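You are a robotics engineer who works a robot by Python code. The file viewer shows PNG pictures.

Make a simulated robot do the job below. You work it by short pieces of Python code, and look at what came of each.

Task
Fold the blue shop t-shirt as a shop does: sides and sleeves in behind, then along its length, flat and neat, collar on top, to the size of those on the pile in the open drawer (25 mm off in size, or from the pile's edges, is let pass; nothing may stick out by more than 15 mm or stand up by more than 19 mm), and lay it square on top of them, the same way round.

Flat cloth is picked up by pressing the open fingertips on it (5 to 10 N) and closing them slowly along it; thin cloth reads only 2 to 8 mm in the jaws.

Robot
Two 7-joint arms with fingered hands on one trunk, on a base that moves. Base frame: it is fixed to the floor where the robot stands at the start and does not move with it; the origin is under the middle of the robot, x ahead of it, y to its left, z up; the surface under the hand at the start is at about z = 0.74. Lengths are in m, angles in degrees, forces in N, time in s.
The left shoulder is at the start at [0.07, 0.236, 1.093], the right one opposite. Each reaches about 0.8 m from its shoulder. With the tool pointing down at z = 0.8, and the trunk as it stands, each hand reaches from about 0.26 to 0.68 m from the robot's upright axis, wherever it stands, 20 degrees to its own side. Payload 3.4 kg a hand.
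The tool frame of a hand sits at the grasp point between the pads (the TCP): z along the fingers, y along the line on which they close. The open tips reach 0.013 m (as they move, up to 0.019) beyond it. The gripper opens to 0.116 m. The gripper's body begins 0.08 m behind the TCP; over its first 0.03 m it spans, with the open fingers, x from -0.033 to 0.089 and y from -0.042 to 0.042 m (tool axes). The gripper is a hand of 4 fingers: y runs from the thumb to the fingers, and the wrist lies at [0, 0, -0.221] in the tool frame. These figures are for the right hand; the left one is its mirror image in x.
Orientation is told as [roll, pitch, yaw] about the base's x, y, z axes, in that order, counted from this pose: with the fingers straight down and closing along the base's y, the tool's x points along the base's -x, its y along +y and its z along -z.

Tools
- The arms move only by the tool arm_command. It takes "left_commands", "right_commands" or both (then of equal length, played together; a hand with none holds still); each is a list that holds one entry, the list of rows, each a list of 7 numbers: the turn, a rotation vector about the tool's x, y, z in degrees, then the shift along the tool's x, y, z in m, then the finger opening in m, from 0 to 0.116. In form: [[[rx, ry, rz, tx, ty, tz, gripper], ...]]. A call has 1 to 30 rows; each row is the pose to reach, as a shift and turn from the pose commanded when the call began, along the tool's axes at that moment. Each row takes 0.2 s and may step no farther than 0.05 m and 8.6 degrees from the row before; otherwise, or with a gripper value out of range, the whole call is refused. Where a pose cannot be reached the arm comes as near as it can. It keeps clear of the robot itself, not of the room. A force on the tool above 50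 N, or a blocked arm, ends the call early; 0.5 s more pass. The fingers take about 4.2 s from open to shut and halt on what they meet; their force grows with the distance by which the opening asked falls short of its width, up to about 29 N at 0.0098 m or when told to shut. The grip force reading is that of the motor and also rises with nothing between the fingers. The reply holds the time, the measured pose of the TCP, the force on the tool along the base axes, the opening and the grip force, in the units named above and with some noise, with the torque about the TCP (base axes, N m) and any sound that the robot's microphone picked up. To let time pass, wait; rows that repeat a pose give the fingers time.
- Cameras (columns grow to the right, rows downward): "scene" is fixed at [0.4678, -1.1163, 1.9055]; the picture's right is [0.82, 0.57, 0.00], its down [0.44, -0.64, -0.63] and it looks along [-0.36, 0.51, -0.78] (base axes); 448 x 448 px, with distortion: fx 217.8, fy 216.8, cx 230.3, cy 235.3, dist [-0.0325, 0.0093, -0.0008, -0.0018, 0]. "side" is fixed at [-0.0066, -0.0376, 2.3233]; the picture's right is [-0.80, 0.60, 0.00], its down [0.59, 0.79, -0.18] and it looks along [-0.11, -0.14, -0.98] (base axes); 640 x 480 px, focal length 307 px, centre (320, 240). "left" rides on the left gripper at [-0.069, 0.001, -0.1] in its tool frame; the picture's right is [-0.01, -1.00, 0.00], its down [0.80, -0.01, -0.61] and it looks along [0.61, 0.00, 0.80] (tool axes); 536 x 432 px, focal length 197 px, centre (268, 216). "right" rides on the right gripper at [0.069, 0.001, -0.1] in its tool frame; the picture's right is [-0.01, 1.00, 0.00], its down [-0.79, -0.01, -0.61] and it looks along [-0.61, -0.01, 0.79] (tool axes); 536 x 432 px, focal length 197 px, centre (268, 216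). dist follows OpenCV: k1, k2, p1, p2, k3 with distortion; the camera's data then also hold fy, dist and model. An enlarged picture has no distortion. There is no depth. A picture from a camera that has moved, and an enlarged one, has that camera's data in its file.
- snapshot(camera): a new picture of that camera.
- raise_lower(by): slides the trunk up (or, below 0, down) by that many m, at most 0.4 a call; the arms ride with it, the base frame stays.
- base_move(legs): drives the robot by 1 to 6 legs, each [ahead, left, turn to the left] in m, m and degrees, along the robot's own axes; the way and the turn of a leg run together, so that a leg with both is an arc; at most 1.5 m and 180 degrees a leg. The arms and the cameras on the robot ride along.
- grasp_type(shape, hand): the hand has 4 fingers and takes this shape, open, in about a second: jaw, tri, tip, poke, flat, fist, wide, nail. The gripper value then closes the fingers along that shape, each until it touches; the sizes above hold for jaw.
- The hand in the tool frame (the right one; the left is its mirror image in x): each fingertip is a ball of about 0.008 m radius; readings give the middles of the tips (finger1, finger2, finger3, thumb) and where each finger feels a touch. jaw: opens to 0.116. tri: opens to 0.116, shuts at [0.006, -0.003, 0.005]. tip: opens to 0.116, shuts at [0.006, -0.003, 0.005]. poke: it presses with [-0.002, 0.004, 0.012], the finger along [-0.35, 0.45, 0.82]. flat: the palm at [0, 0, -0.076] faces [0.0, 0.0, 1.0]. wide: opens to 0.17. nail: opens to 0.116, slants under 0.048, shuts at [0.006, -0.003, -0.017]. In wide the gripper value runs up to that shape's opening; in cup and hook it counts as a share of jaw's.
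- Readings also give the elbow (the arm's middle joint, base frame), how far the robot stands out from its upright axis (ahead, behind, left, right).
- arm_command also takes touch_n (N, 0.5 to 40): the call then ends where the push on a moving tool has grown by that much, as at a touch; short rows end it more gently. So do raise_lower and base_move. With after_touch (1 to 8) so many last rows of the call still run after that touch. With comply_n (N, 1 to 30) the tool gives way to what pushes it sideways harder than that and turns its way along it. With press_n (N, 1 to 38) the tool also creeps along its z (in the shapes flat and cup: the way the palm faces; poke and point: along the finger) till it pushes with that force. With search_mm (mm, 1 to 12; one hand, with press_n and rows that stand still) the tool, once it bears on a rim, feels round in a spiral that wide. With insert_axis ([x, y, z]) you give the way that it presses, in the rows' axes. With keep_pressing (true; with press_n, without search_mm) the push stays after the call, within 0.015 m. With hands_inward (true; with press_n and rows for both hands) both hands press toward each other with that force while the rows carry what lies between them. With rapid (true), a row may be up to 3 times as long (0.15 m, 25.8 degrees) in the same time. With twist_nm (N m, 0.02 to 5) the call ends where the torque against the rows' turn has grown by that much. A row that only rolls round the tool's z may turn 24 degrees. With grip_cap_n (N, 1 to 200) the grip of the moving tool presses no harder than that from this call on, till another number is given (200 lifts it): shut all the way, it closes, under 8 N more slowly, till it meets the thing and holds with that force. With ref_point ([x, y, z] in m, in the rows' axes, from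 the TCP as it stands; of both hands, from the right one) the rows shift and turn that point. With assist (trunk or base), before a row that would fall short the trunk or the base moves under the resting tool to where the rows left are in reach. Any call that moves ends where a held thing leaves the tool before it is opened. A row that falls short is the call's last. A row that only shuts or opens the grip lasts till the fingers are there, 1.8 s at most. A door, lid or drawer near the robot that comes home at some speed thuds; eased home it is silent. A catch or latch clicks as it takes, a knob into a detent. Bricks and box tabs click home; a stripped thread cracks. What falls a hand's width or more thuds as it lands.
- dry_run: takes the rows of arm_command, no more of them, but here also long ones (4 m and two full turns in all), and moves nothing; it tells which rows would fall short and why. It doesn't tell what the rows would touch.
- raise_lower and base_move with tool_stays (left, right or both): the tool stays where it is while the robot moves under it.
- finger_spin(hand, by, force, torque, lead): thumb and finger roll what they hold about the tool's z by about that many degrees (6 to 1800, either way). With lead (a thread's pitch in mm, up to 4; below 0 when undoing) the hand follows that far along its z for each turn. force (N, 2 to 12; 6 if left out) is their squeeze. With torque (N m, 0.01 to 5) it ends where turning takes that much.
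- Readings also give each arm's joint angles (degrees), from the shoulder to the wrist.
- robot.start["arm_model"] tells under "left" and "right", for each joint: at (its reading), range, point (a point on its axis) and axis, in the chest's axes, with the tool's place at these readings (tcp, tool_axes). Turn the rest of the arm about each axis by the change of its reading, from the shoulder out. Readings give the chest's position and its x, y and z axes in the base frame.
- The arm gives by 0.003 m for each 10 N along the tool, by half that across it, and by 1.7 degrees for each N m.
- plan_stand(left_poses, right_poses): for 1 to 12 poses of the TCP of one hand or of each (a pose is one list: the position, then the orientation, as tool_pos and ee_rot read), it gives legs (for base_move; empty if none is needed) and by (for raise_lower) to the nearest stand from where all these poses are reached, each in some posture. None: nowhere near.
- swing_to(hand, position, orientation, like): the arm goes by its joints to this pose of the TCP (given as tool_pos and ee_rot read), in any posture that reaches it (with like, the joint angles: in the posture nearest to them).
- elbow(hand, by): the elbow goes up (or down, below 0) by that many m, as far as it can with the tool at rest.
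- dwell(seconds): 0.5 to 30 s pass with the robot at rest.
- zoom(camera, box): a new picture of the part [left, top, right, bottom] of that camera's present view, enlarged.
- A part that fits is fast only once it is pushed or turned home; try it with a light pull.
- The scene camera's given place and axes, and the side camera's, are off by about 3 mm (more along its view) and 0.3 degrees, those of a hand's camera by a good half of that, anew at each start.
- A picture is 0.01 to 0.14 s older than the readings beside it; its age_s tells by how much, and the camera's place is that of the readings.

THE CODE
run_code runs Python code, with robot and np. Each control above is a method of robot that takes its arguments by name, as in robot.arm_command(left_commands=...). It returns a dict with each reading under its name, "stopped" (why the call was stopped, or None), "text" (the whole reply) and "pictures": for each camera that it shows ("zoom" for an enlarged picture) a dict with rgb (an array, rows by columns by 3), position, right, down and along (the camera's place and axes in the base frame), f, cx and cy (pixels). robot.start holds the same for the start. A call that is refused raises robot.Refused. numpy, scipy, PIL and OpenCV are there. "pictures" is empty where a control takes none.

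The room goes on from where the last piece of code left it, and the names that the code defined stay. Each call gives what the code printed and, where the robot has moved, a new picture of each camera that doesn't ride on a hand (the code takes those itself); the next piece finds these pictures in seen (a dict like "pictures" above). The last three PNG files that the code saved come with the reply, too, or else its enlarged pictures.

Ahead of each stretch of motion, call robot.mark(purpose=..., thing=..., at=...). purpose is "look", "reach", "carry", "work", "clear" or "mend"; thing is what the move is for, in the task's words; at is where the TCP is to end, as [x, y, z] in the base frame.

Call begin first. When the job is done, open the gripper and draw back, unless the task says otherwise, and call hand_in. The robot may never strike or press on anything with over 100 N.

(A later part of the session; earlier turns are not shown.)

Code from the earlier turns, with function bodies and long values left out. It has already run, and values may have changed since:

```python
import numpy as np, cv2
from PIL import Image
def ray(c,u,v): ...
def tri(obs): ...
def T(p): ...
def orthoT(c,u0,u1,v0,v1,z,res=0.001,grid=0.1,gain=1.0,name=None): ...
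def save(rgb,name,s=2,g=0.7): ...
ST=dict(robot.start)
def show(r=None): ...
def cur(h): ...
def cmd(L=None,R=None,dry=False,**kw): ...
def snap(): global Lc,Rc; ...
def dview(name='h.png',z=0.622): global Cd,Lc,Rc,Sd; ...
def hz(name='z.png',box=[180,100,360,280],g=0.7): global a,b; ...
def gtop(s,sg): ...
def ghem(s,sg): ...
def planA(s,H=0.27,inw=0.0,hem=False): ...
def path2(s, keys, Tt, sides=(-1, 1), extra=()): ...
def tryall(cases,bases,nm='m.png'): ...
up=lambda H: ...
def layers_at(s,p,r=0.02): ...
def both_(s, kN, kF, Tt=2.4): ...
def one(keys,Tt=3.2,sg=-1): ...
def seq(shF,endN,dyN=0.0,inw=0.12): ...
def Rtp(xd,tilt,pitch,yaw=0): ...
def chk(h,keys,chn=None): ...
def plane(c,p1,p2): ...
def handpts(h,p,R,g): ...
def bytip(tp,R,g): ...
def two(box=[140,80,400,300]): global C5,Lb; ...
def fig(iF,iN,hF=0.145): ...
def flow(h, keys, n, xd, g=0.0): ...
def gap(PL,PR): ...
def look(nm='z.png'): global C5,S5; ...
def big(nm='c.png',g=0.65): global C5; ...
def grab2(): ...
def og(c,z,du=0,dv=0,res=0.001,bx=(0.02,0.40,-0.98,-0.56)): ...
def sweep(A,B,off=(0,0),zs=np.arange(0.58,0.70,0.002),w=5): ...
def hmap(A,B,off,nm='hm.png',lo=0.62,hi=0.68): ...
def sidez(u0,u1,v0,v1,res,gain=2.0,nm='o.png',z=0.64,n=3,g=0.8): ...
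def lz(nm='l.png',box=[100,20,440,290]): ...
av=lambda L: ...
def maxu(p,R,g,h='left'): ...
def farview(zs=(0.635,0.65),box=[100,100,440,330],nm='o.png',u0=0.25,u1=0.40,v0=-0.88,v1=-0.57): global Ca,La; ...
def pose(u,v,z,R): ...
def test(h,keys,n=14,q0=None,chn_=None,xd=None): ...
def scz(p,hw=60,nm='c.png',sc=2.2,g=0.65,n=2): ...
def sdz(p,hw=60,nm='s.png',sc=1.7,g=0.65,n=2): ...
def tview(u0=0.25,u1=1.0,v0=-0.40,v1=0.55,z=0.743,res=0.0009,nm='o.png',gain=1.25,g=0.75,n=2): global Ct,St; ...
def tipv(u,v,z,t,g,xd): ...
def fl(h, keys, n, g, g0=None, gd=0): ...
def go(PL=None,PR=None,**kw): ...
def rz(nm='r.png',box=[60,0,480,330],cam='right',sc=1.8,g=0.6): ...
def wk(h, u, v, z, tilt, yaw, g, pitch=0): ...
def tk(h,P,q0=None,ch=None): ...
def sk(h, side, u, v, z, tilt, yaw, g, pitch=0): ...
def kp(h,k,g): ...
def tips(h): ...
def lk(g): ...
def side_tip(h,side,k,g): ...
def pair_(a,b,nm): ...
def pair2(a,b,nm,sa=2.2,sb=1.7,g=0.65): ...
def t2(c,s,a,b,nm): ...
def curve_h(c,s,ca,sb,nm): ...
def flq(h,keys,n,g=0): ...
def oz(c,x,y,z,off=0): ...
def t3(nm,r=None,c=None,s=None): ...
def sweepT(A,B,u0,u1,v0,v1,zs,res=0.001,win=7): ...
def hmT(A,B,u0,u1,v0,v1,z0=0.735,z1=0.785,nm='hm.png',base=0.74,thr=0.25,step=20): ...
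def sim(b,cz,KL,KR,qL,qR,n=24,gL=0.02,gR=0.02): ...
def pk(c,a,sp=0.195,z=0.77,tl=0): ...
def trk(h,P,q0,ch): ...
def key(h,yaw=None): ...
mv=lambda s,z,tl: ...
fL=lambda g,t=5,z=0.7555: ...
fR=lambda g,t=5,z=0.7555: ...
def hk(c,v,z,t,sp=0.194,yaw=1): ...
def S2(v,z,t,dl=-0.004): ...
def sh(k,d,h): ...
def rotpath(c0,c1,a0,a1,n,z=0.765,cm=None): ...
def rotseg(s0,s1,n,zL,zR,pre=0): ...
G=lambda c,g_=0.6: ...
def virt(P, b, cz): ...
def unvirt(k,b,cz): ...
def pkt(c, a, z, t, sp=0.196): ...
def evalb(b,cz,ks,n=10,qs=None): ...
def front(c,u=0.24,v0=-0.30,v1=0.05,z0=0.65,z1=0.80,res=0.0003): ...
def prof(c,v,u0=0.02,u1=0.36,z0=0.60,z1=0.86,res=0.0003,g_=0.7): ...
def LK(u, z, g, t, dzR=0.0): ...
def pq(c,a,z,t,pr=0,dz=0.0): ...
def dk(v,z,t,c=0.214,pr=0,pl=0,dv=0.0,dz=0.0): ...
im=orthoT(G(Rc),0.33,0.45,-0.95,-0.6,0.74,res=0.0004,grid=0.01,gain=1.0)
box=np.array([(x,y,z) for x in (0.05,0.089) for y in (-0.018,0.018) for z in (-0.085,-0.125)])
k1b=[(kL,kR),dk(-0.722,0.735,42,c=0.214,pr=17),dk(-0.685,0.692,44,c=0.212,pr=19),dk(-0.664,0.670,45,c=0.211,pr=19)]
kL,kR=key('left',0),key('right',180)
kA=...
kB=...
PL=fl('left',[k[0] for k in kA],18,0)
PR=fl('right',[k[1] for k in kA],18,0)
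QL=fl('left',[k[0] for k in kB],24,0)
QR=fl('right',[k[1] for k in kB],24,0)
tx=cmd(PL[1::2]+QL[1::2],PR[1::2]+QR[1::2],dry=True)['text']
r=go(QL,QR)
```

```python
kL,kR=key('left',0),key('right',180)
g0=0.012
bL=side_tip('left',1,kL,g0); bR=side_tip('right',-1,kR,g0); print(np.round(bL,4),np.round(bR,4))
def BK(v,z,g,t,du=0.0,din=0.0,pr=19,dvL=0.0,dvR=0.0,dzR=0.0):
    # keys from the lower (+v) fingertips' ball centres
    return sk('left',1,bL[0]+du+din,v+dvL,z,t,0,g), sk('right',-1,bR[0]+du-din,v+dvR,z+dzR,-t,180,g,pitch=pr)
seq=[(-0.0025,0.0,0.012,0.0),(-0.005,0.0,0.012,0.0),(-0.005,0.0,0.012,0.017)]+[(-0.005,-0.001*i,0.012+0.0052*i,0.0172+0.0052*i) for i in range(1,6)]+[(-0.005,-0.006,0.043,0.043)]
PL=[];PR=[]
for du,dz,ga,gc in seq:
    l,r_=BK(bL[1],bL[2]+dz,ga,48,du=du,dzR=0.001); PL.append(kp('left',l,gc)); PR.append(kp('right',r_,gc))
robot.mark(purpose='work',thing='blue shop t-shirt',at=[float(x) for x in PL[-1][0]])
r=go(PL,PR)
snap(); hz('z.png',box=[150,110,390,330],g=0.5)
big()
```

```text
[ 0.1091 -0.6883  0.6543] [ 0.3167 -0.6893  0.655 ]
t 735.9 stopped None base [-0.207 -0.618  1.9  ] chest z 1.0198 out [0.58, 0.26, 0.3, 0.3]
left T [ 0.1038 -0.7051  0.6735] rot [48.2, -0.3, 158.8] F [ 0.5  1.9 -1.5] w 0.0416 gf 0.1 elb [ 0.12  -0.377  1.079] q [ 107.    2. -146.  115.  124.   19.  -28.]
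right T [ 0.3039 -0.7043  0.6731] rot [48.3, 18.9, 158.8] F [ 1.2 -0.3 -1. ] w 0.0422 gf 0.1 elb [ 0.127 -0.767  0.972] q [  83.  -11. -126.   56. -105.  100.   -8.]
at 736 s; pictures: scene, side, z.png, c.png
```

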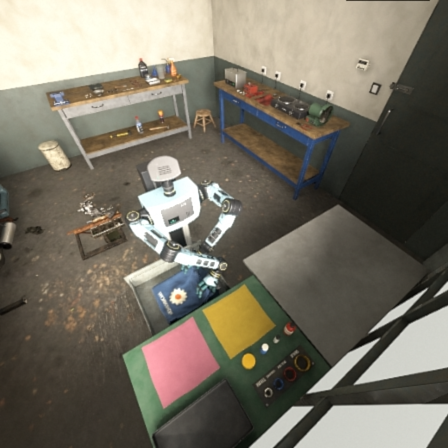

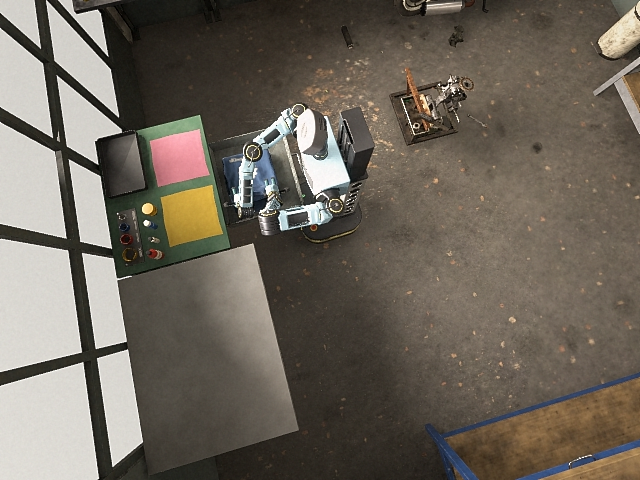

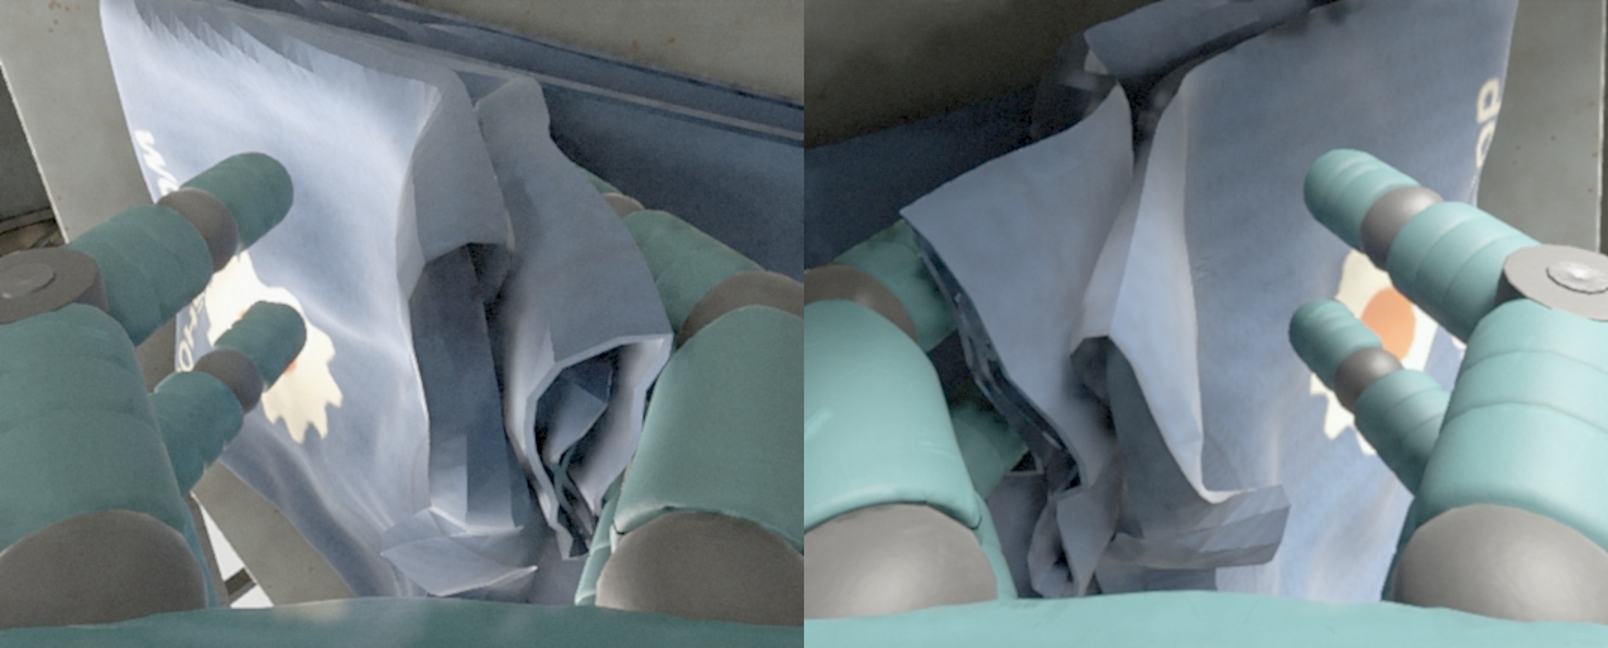

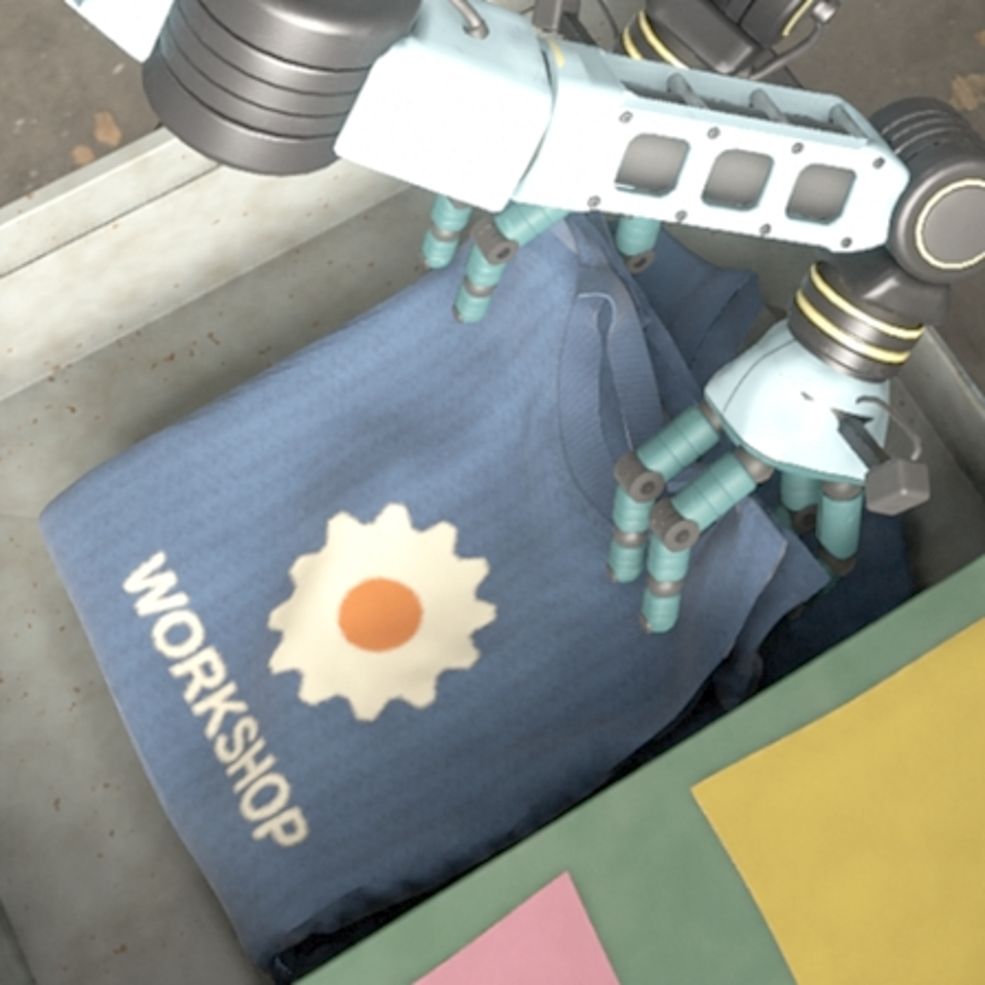

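```python
cD=scz((0.21,-0.67,0.67),hw=22,nm='c.png',n=6,g=0.6)
sD=sdz((0.21,-0.67,0.67),hw=32,nm='s.png',n=6,sc=2.0,g=0.55)
a=av([robot.zoom(camera='left',box=[230,230,350,320])['pictures']['zoom'] for _ in range(4)]); b=av([robot.zoom(camera='right',box=[200,220,320,320])['pictures']['zoom'] for _ in range(4)])
save(np.hstack([a['rgb'],b['rgb']]).astype(np.uint8),'z.png',1.5,0.5)
```

```text
at 736 s; pictures: c.png, s.png, z.png
```

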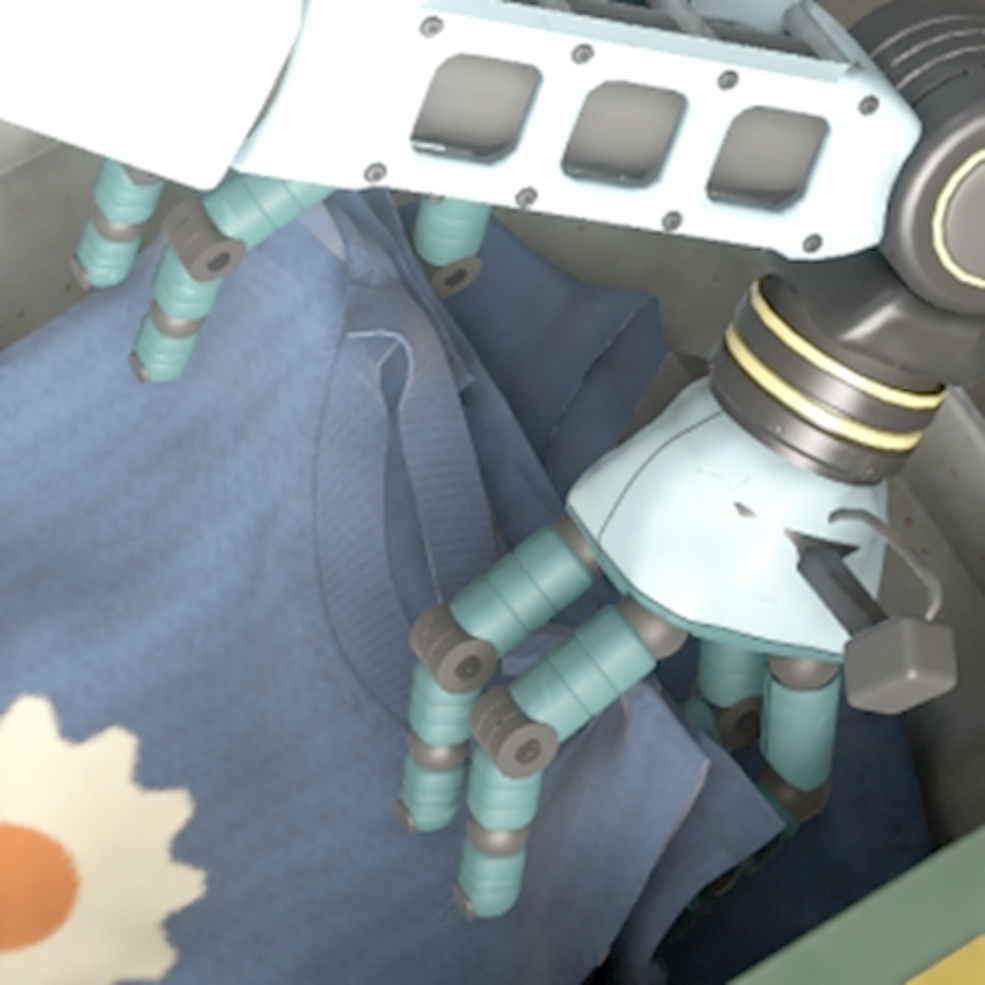

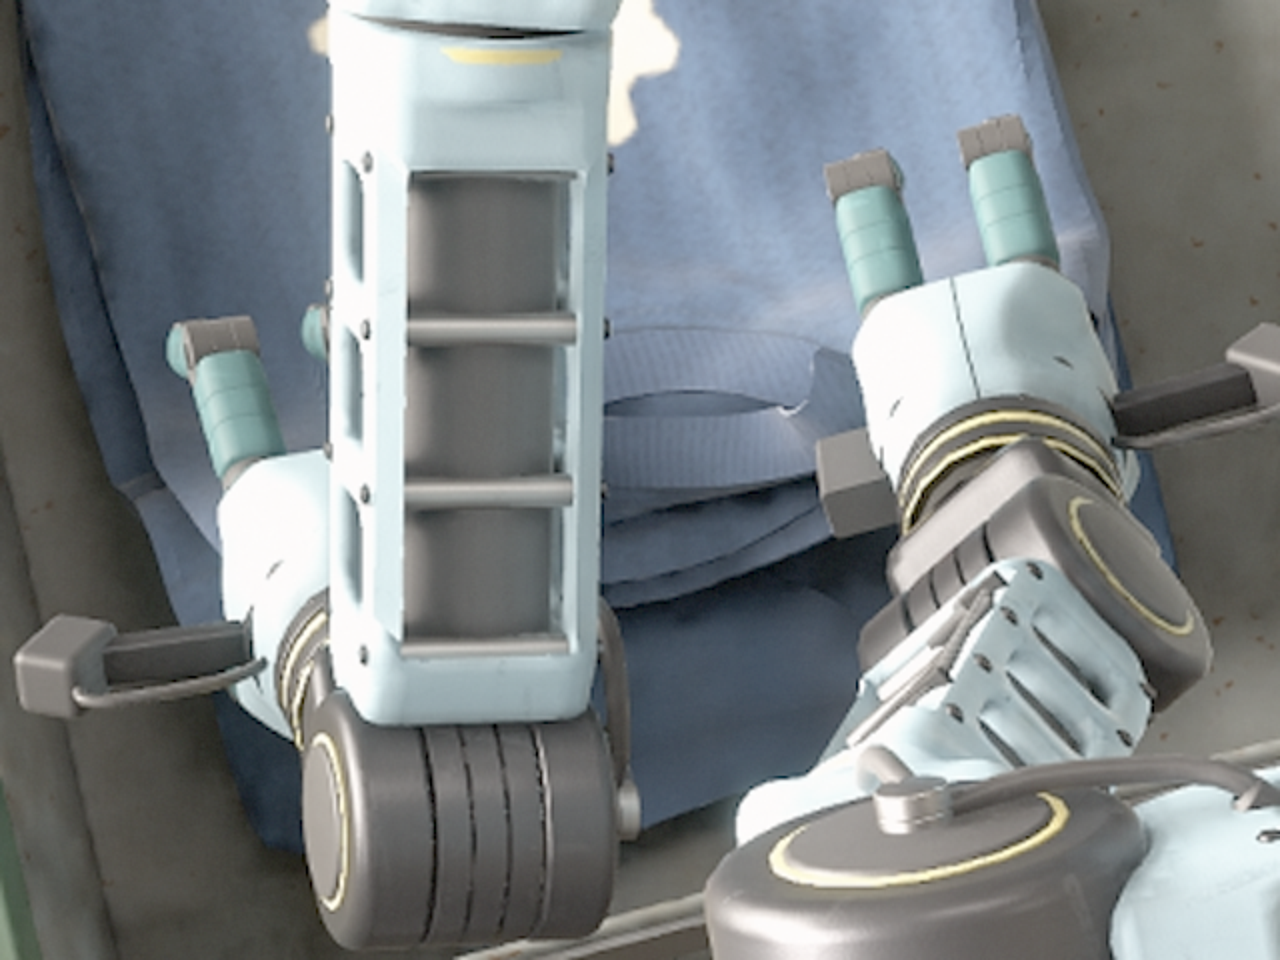

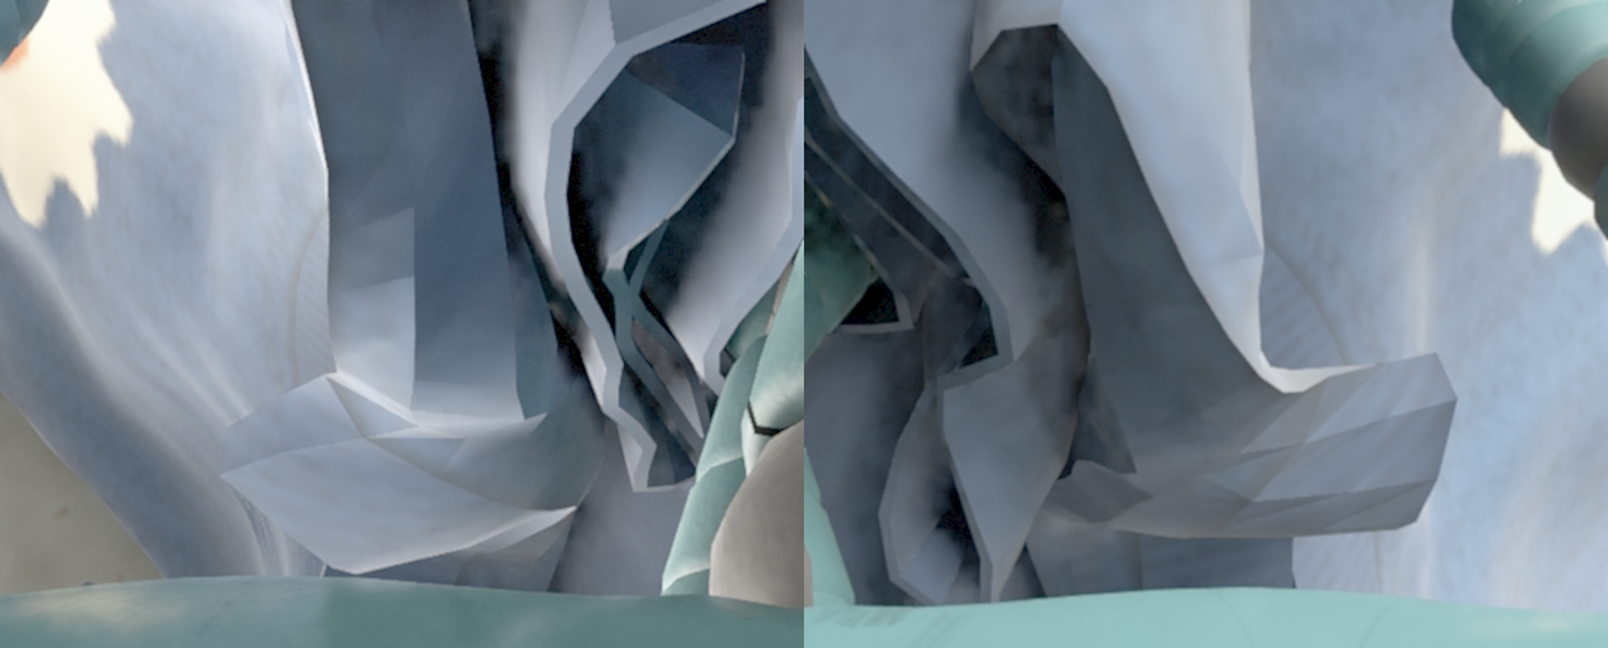

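```python
for nm,o in (('tipA a-c',[(a,222/1.5,475/1.5),(cD,352/2.2,335/2.2)]),('tipA a-s',[(a,222/1.5,475/1.5),(sD,815/2,348/2)]),('tipA c-s',[(cD,352/2.2,335/2.2),(sD,815/2,348/2)]),
             ('bend a-c',[(a,355/1.5,570/1.5),(cD,408/2.2,345/2.2)]),('bend c-s',[(cD,408/2.2,350/2.2),(sD,785/2,412/2)]),
             ('shoulder R',[(b,(1060-804)/1.5,25/1.5),(cD,708/2.2,763/2.2)])):
    p,e=tri(o); print(nm,np.round(T(p),4),np.round(e,4))
for u_ in (0.275,0.285,0.295):
    o,d=ray(b,(1445-804)/1.5,375/1.5); s=(u_-T(o)[0])/T(d)[0]; print('tipB',np.round(T(o+s*d),4))
for h in ('left','right'):
    p,R=cur(h); print(h,np.round([T(p+R@np.array(q)) for q in ST[h+'_fingertips']],4).tolist())
```

```text
tipA a-c [ 0.154  -0.6835  0.6966] [0.0005 0.0005]
tipA a-s [ 0.1528 -0.6837  0.6974] [0.0013 0.0013]
tipA c-s [ 0.1531 -0.6846  0.6967] [0.0009 0.0009]
bend a-c [ 0.162  -0.6709  0.6903] [0.0004 0.0004]
bend c-s [ 0.1649 -0.6719  0.6922] [0.0007 0.0007]
shoulder R [ 0.319  -0.6659  0.697 ] [0.0021 0.0021]
tipB [ 0.275  -0.685   0.7028]
tipB [ 0.285  -0.6773  0.7106]
tipB [ 0.295  -0.6697  0.7184]
left [[0.0841, -0.7279, 0.6915], [0.1233, -0.7282, 0.6916], [0.1223, -0.69, 0.6485], [0.0858, -0.6884, 0.6482]]
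right [[0.3167, -0.727, 0.6967], [0.2792, -0.7273, 0.6844], [0.2946, -0.6883, 0.6427], [0.3304, -0.6895, 0.6559]]
at 736 s; pictures: none, as the robot has not moved
```

```python
kL,kR=key('left',0),key('right',180); g=0.043
ks=[BK(-0.670,0.647,g,45,du=-0.005,dzR=0.002),BK(-0.650,0.646,g,40,du=-0.005,din=0.002,dzR=0.002)]
PL=fl('left',[kL]+[k[0] for k in ks],8,g); PR=fl('right',[kR]+[k[1] for k in ks],8,g)
robot.mark(purpose='work',thing='blue shop t-shirt',at=[float(x) for x in PL[-1][0]])
r=go(PL,PR)
snap(); hz('z.png',box=[150,110,390,330],g=0.5)
cD=scz((0.21,-0.67,0.67),hw=26,nm='c.png',n=4,g=0.6)
sD=sdz((0.21,-0.67,0.67),hw=34,nm='s.png',n=4,sc=2.0,g=0.55)
```

```text
t 738.1 stopped None base [-0.207 -0.618  1.9  ] chest z 1.019 out [0.58, 0.26, 0.31, 0.3]
left T [ 0.1058 -0.6692  0.669 ] rot [40.2, 0.3, 158.9] F [ 0.4  0.6 -1.2] w 0.0416 gf 0.1 elb [ 0.115 -0.365  1.098] q [ 112.    4. -147.  119.  139.   12.  -43.]
right T [ 0.302  -0.6693  0.6697] rot [39.8, 19.1, 158.4] F [ 0.7 -1.  -1. ] w 0.0422 gf 0.1 elb [ 0.129 -0.769  0.979] q [  85.  -10. -123.   60. -105.   95.   -6.]
at 738 s; pictures: scene, side, z.png, c.png, s.png
```

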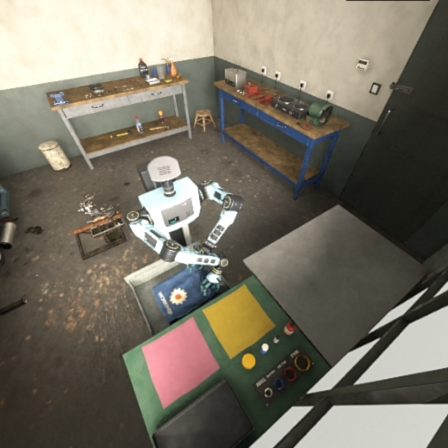

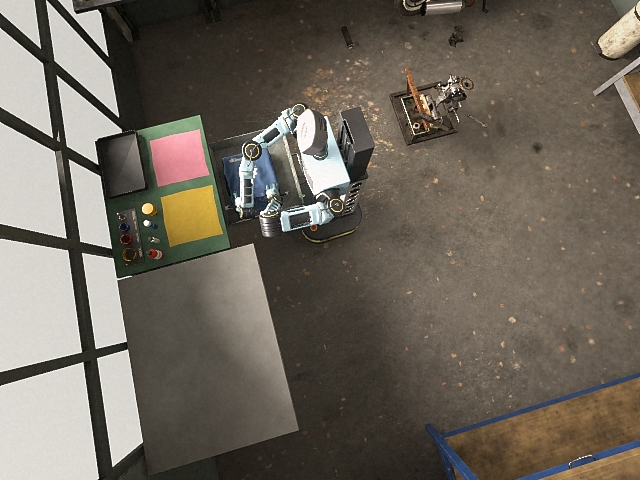

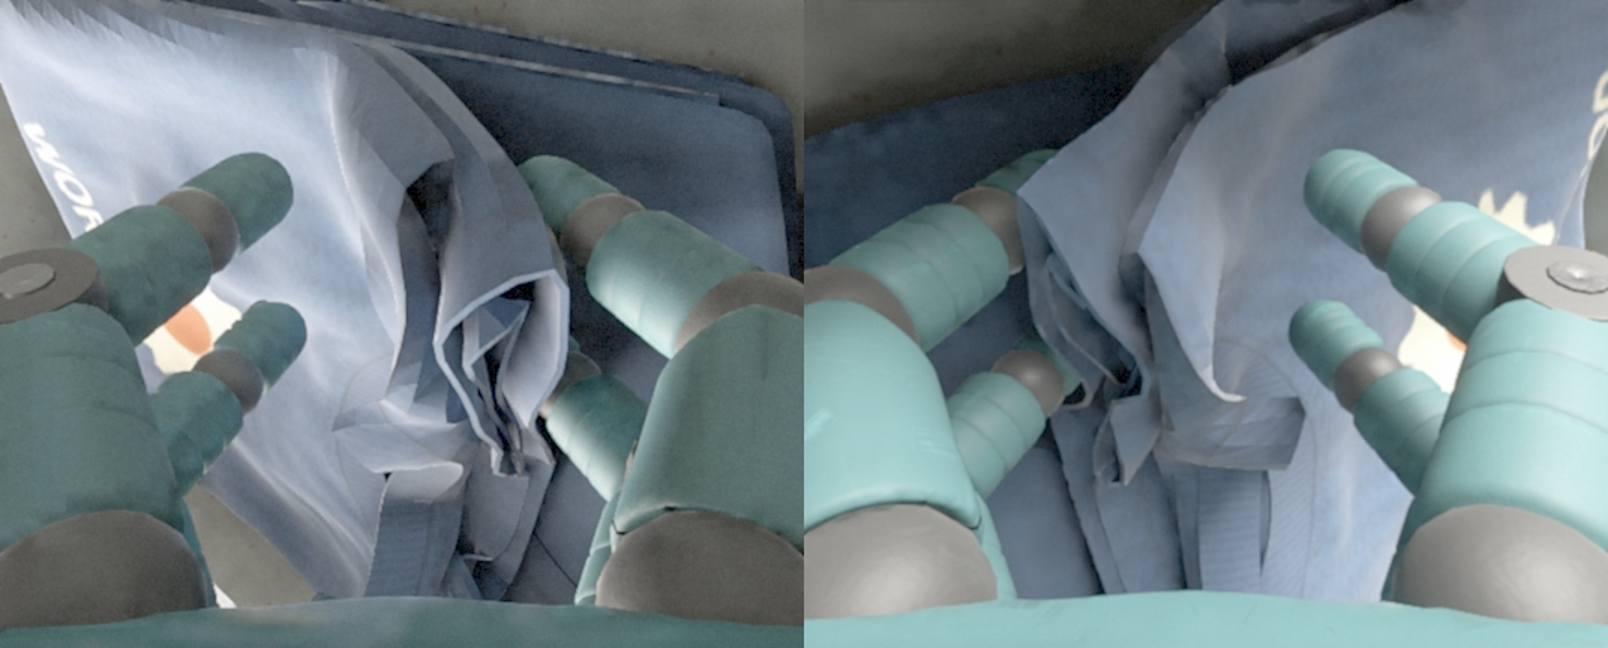

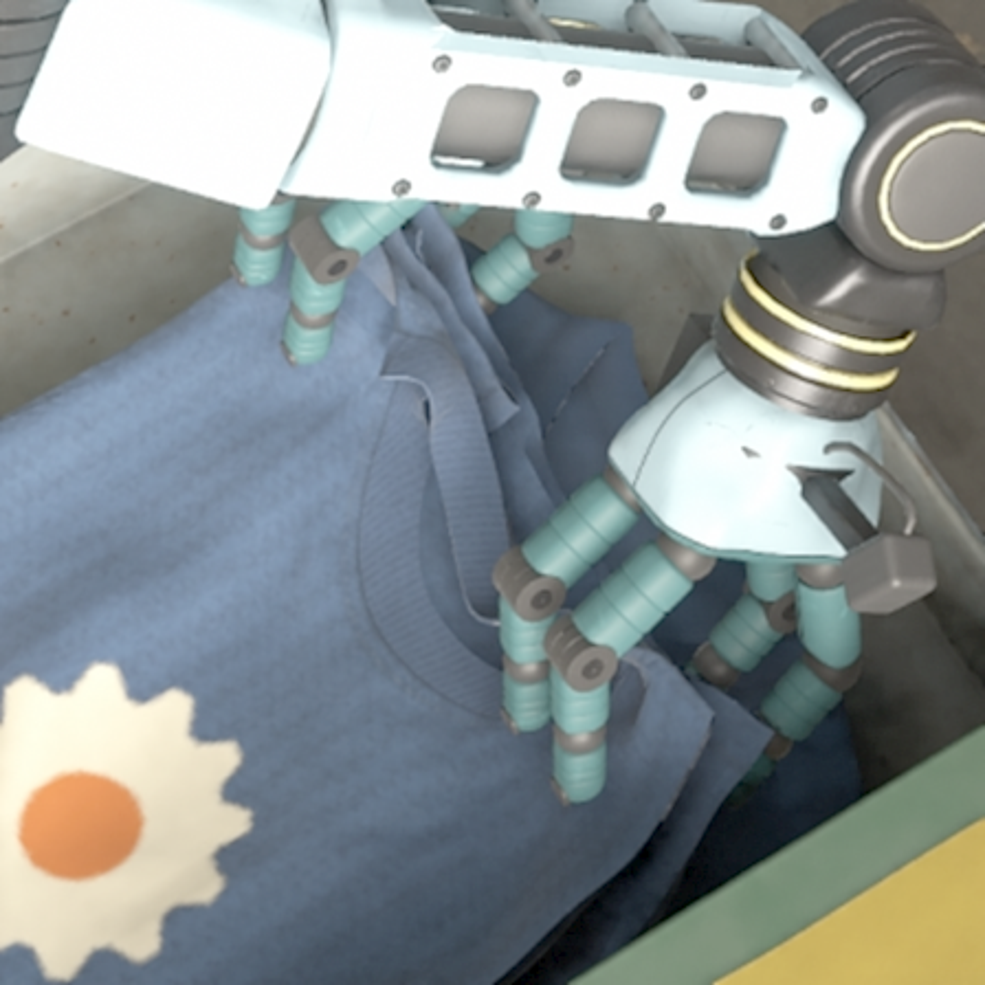

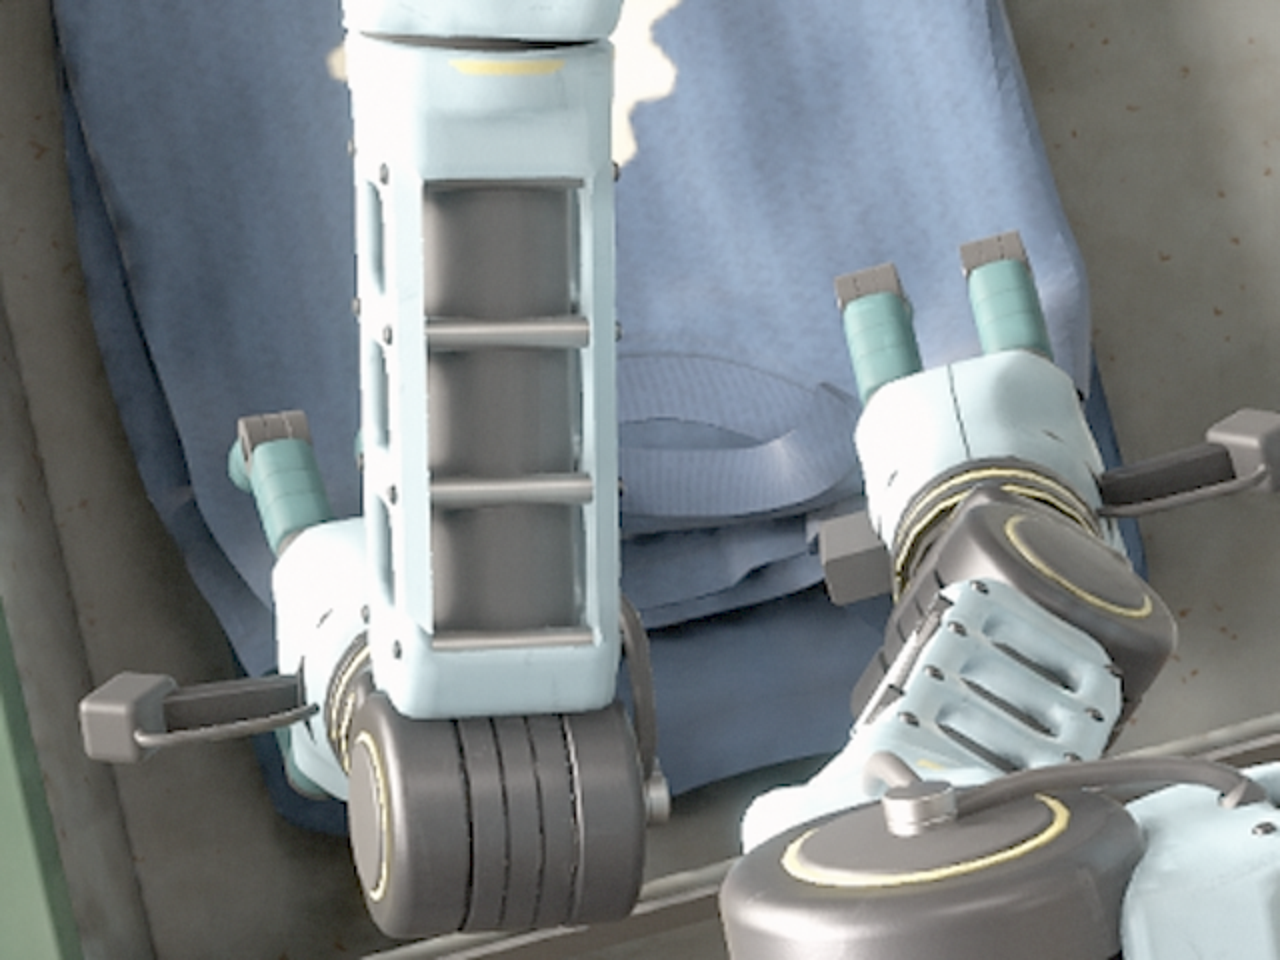

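```python
kL,kR=key('left',0),key('right',180); g=0.043
ks=[BK(-0.634,0.647,g,35,du=-0.005,din=0.002,dzR=0.002,pr=18),BK(-0.618,0.653,g,27,du=-0.005,din=0.004,dzR=0.001,pr=14),BK(-0.614,0.664,g,22,du=-0.002,din=0.012,pr=10)]
PL=fl('left',[kL]+[k[0] for k in ks],10,g); PR=fl('right',[kR]+[k[1] for k in ks],10,g)
print(np.round(ks[-1],3))
for (p,R,_) in PR[::3]+PR[-1:]:
    Q=np.array([T(p+R@q) for q in box]); i=Q[:,0].argmax(); print(np.round(Q[i],3),end=' ')
r=go(PL,PR)
snap(); hz('z.png',box=[150,110,390,330],g=0.5)
cD=scz((0.21,-0.67,0.67),hw=26,nm='c.png',n=4,g=0.6)
sD=sdz((0.21,-0.67,0.67),hw=34,nm='s.png',n=4,sc=2.0,g=0.55)
```

```text
[[  0.119  -0.639   0.68   22.      0.      0.   ]
 [  0.3    -0.639   0.679 -22.     10.    180.   ]]
[ 0.369 -0.599  0.75 ] [ 0.37  -0.591  0.753] [ 0.374 -0.588  0.759] [ 0.375 -0.591  0.766] [ 0.375 -0.591  0.766] Traceback (most recent call last):
  File "code302", line 7, in <module>
    r=go(PL,PR)
  File "code176", line 15, in go
    assert tx.startswith('every row'),tx[:400]
           ~~~~~~~~~~~~~^^^^^^^^^^^^^
AssertionError: left hand would fall short: row 5, 6, 7, 8, 9, 10 (row 5: joint 3, 5 at its end (1 is at the shoulder); short by 0.004 m and 2.0 degrees; another posture of the arm reaches the last pose; with assist the robot looks for a place from which the rows are in reach)
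left fingertips at the last pose, as now bent (base frame): [[-0.149, -0.659, 0.686], [-0.114, -0.673, 0.686], [-0.094, -0.623, 0.664], [-
at 738 s; pictures: scene, side
```

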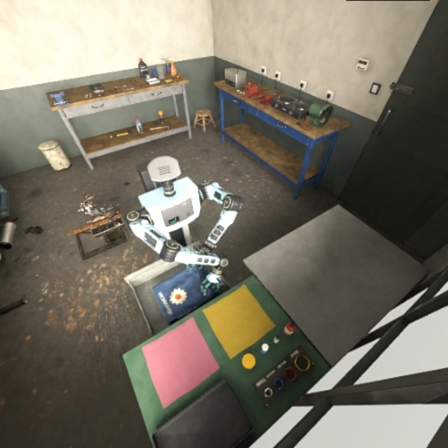

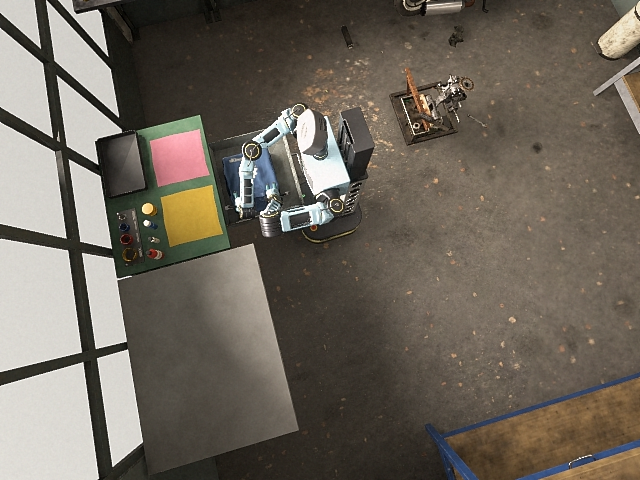

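```python
def BK(v,z,g,t,du=0.0,din=0.0,pr=19,dvL=0.0,dvR=0.0,dzR=0.0,pl=0):
    return sk('left',1,bL[0]+du+din,v+dvL,z,t,0,g,pitch=pl), sk('right',-1,bR[0]+du-din,v+dvR,z+dzR,-t,180,g,pitch=pr)
for pl in (-8,-5,-3,3,5,8):
    ks=[BK(-0.634,0.647,g,35,du=-0.005,din=0.002,dzR=0.002,pr=18,pl=pl),BK(-0.618,0.653,g,27,du=-0.005,din=0.004,dzR=0.001,pr=14,pl=pl),BK(-0.614,0.664,g,20,du=-0.002,din=0.012,pr=10,pl=pl/2)]
    ex=[BK(-0.63,0.655,g,10,din=0.018,pr=5)]
    PL=fl('left',[kL]+[k[0] for k in ks],10,g); PR=fl('right',[kR]+[k[1] for k in ks],10,g)
    EL=fl('left',[ks[-1][0],ex[0][0]],5,g); ER=fl('right',[ks[-1][1],ex[0][1]],5,g)
    print(pl,cmd(PL+EL,PR+ER,dry=True)['text'].split('left fingertips')[0][:200].replace('\n',' | '),min(gap(PL+EL,PR+ER)))
    tk('left',PL+EL)
```

```text
-8 left hand would fall short: row 4, 5, 6, 7, 8, 9, 10, 11, 12, 13, 14, 15 (row 4: joint 3, 5 at its end (1 is at the shoulder); short by 0.008 m and 3.0 degrees; another posture of the arm reaches the  0.05
left err 0.0071 7.4 q [111.0, -3.0, -132.0, 107.0, 102.0, -34.0, 5.0] margin 0 1 elbow [0.11, -0.4, 1.1] zmin 1.1
-5 left hand would fall short: row 4, 5, 6, 7, 8, 9, 10, 11, 12, 13, 14, 15 (row 4: joint 3, 5 at its end (1 is at the shoulder); short by 0.006 m and 3.0 degrees; another posture of the arm reaches the  0.05
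left err 0.0057 5.4 q [100.0, 5.0, -124.0, 107.0, 90.0, -46.0, 7.0] margin 0 2 elbow [0.12, -0.37, 1.05] zmin 1.05
-3 left hand would fall short: row 4, 5, 6, 7, 8, 9, 10, 11, 12, 13, 14, 15 (row 4: joint 3, 5 at its end (1 is at the shoulder); short by 0.004 m and 1.0 degrees; another posture of the arm reaches the  0.05
left err 0.0043 4.2 q [103.0, 3.0, -126.0, 107.0, 92.0, -43.0, 7.0] margin 0 2 elbow [0.12, -0.37, 1.06] zmin 1.06
3 every row is in reach |  0.047
left err 0.0 0.0 q [127.0, -22.0, -145.0, 107.0, 151.0, -15.0, -27.0] margin 0 2 elbow [0.07, -0.49, 1.15] zmin 1.1
5 every row is in reach |  0.045
left err 0.0 0.0 q [127.0, -22.0, -145.0, 107.0, 149.0, -15.0, -26.0] margin 1 2 elbow [0.07, -0.48, 1.15] zmin 1.09
8 every row is in reach |  0.038
left err 0.0 0.0 q [127.0, -21.0, -145.0, 107.0, 147.0, -16.0, -24.0] margin 2 2 elbow [0.07, -0.48, 1.15] zmin 1.08
at 738 s; pictures: scene, side
```

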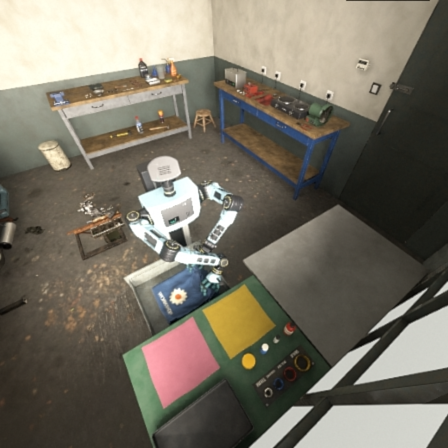

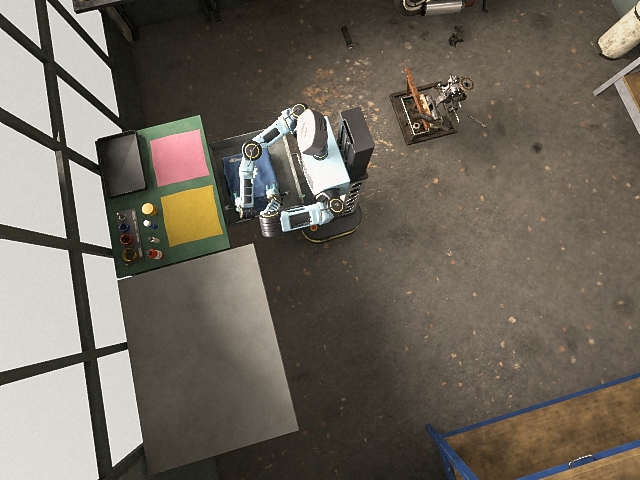

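```python
pl=4
ks=[BK(-0.634,0.647,g,35,du=-0.005,din=0.002,dzR=0.002,pr=18,pl=pl),BK(-0.618,0.653,g,27,du=-0.005,din=0.004,dzR=0.001,pr=14,pl=pl),BK(-0.614,0.664,g,20,du=-0.002,din=0.012,pr=10,pl=2)]
PL=fl('left',[kL]+[k[0] for k in ks],11,g); PR=fl('right',[kR]+[k[1] for k in ks],11,g)
robot.mark(purpose='work',thing='blue shop t-shirt',at=[float(x) for x in PL[-1][0]])
r=go(PL,PR)
snap(); hz('z.png',box=[150,110,390,330],g=0.5)
cD=scz((0.21,-0.67,0.67),hw=26,nm='c.png',n=4,g=0.6)
sD=sdz((0.21,-0.67,0.67),hw=34,nm='s.png',n=4,sc=2.0,g=0.55)
```

```text
t 740.9 stopped None base [-0.207 -0.618  1.9  ] chest z 1.0201 out [0.59, 0.26, 0.3, 0.3]
left T [ 0.1194 -0.6405  0.6792] rot [19.8, -2.0, 158.5] F [ 0.3  0.8 -0.9] w 0.0416 gf 0.2 elb [ 0.088 -0.42   1.154] q [ 125.   -7. -146.  116.  139.   -8.  -27.]
right T [ 0.3002 -0.6405  0.679 ] rot [20.3, 10.0, 158.8] F [ 0.7 -0.1 -0.8] w 0.0422 gf 0.0 elb [ 0.142 -0.821  0.995] q [  87.    2. -112.   71. -101.   85.  -14.]
at 741 s; pictures: scene, side, z.png, c.png, s.png
```

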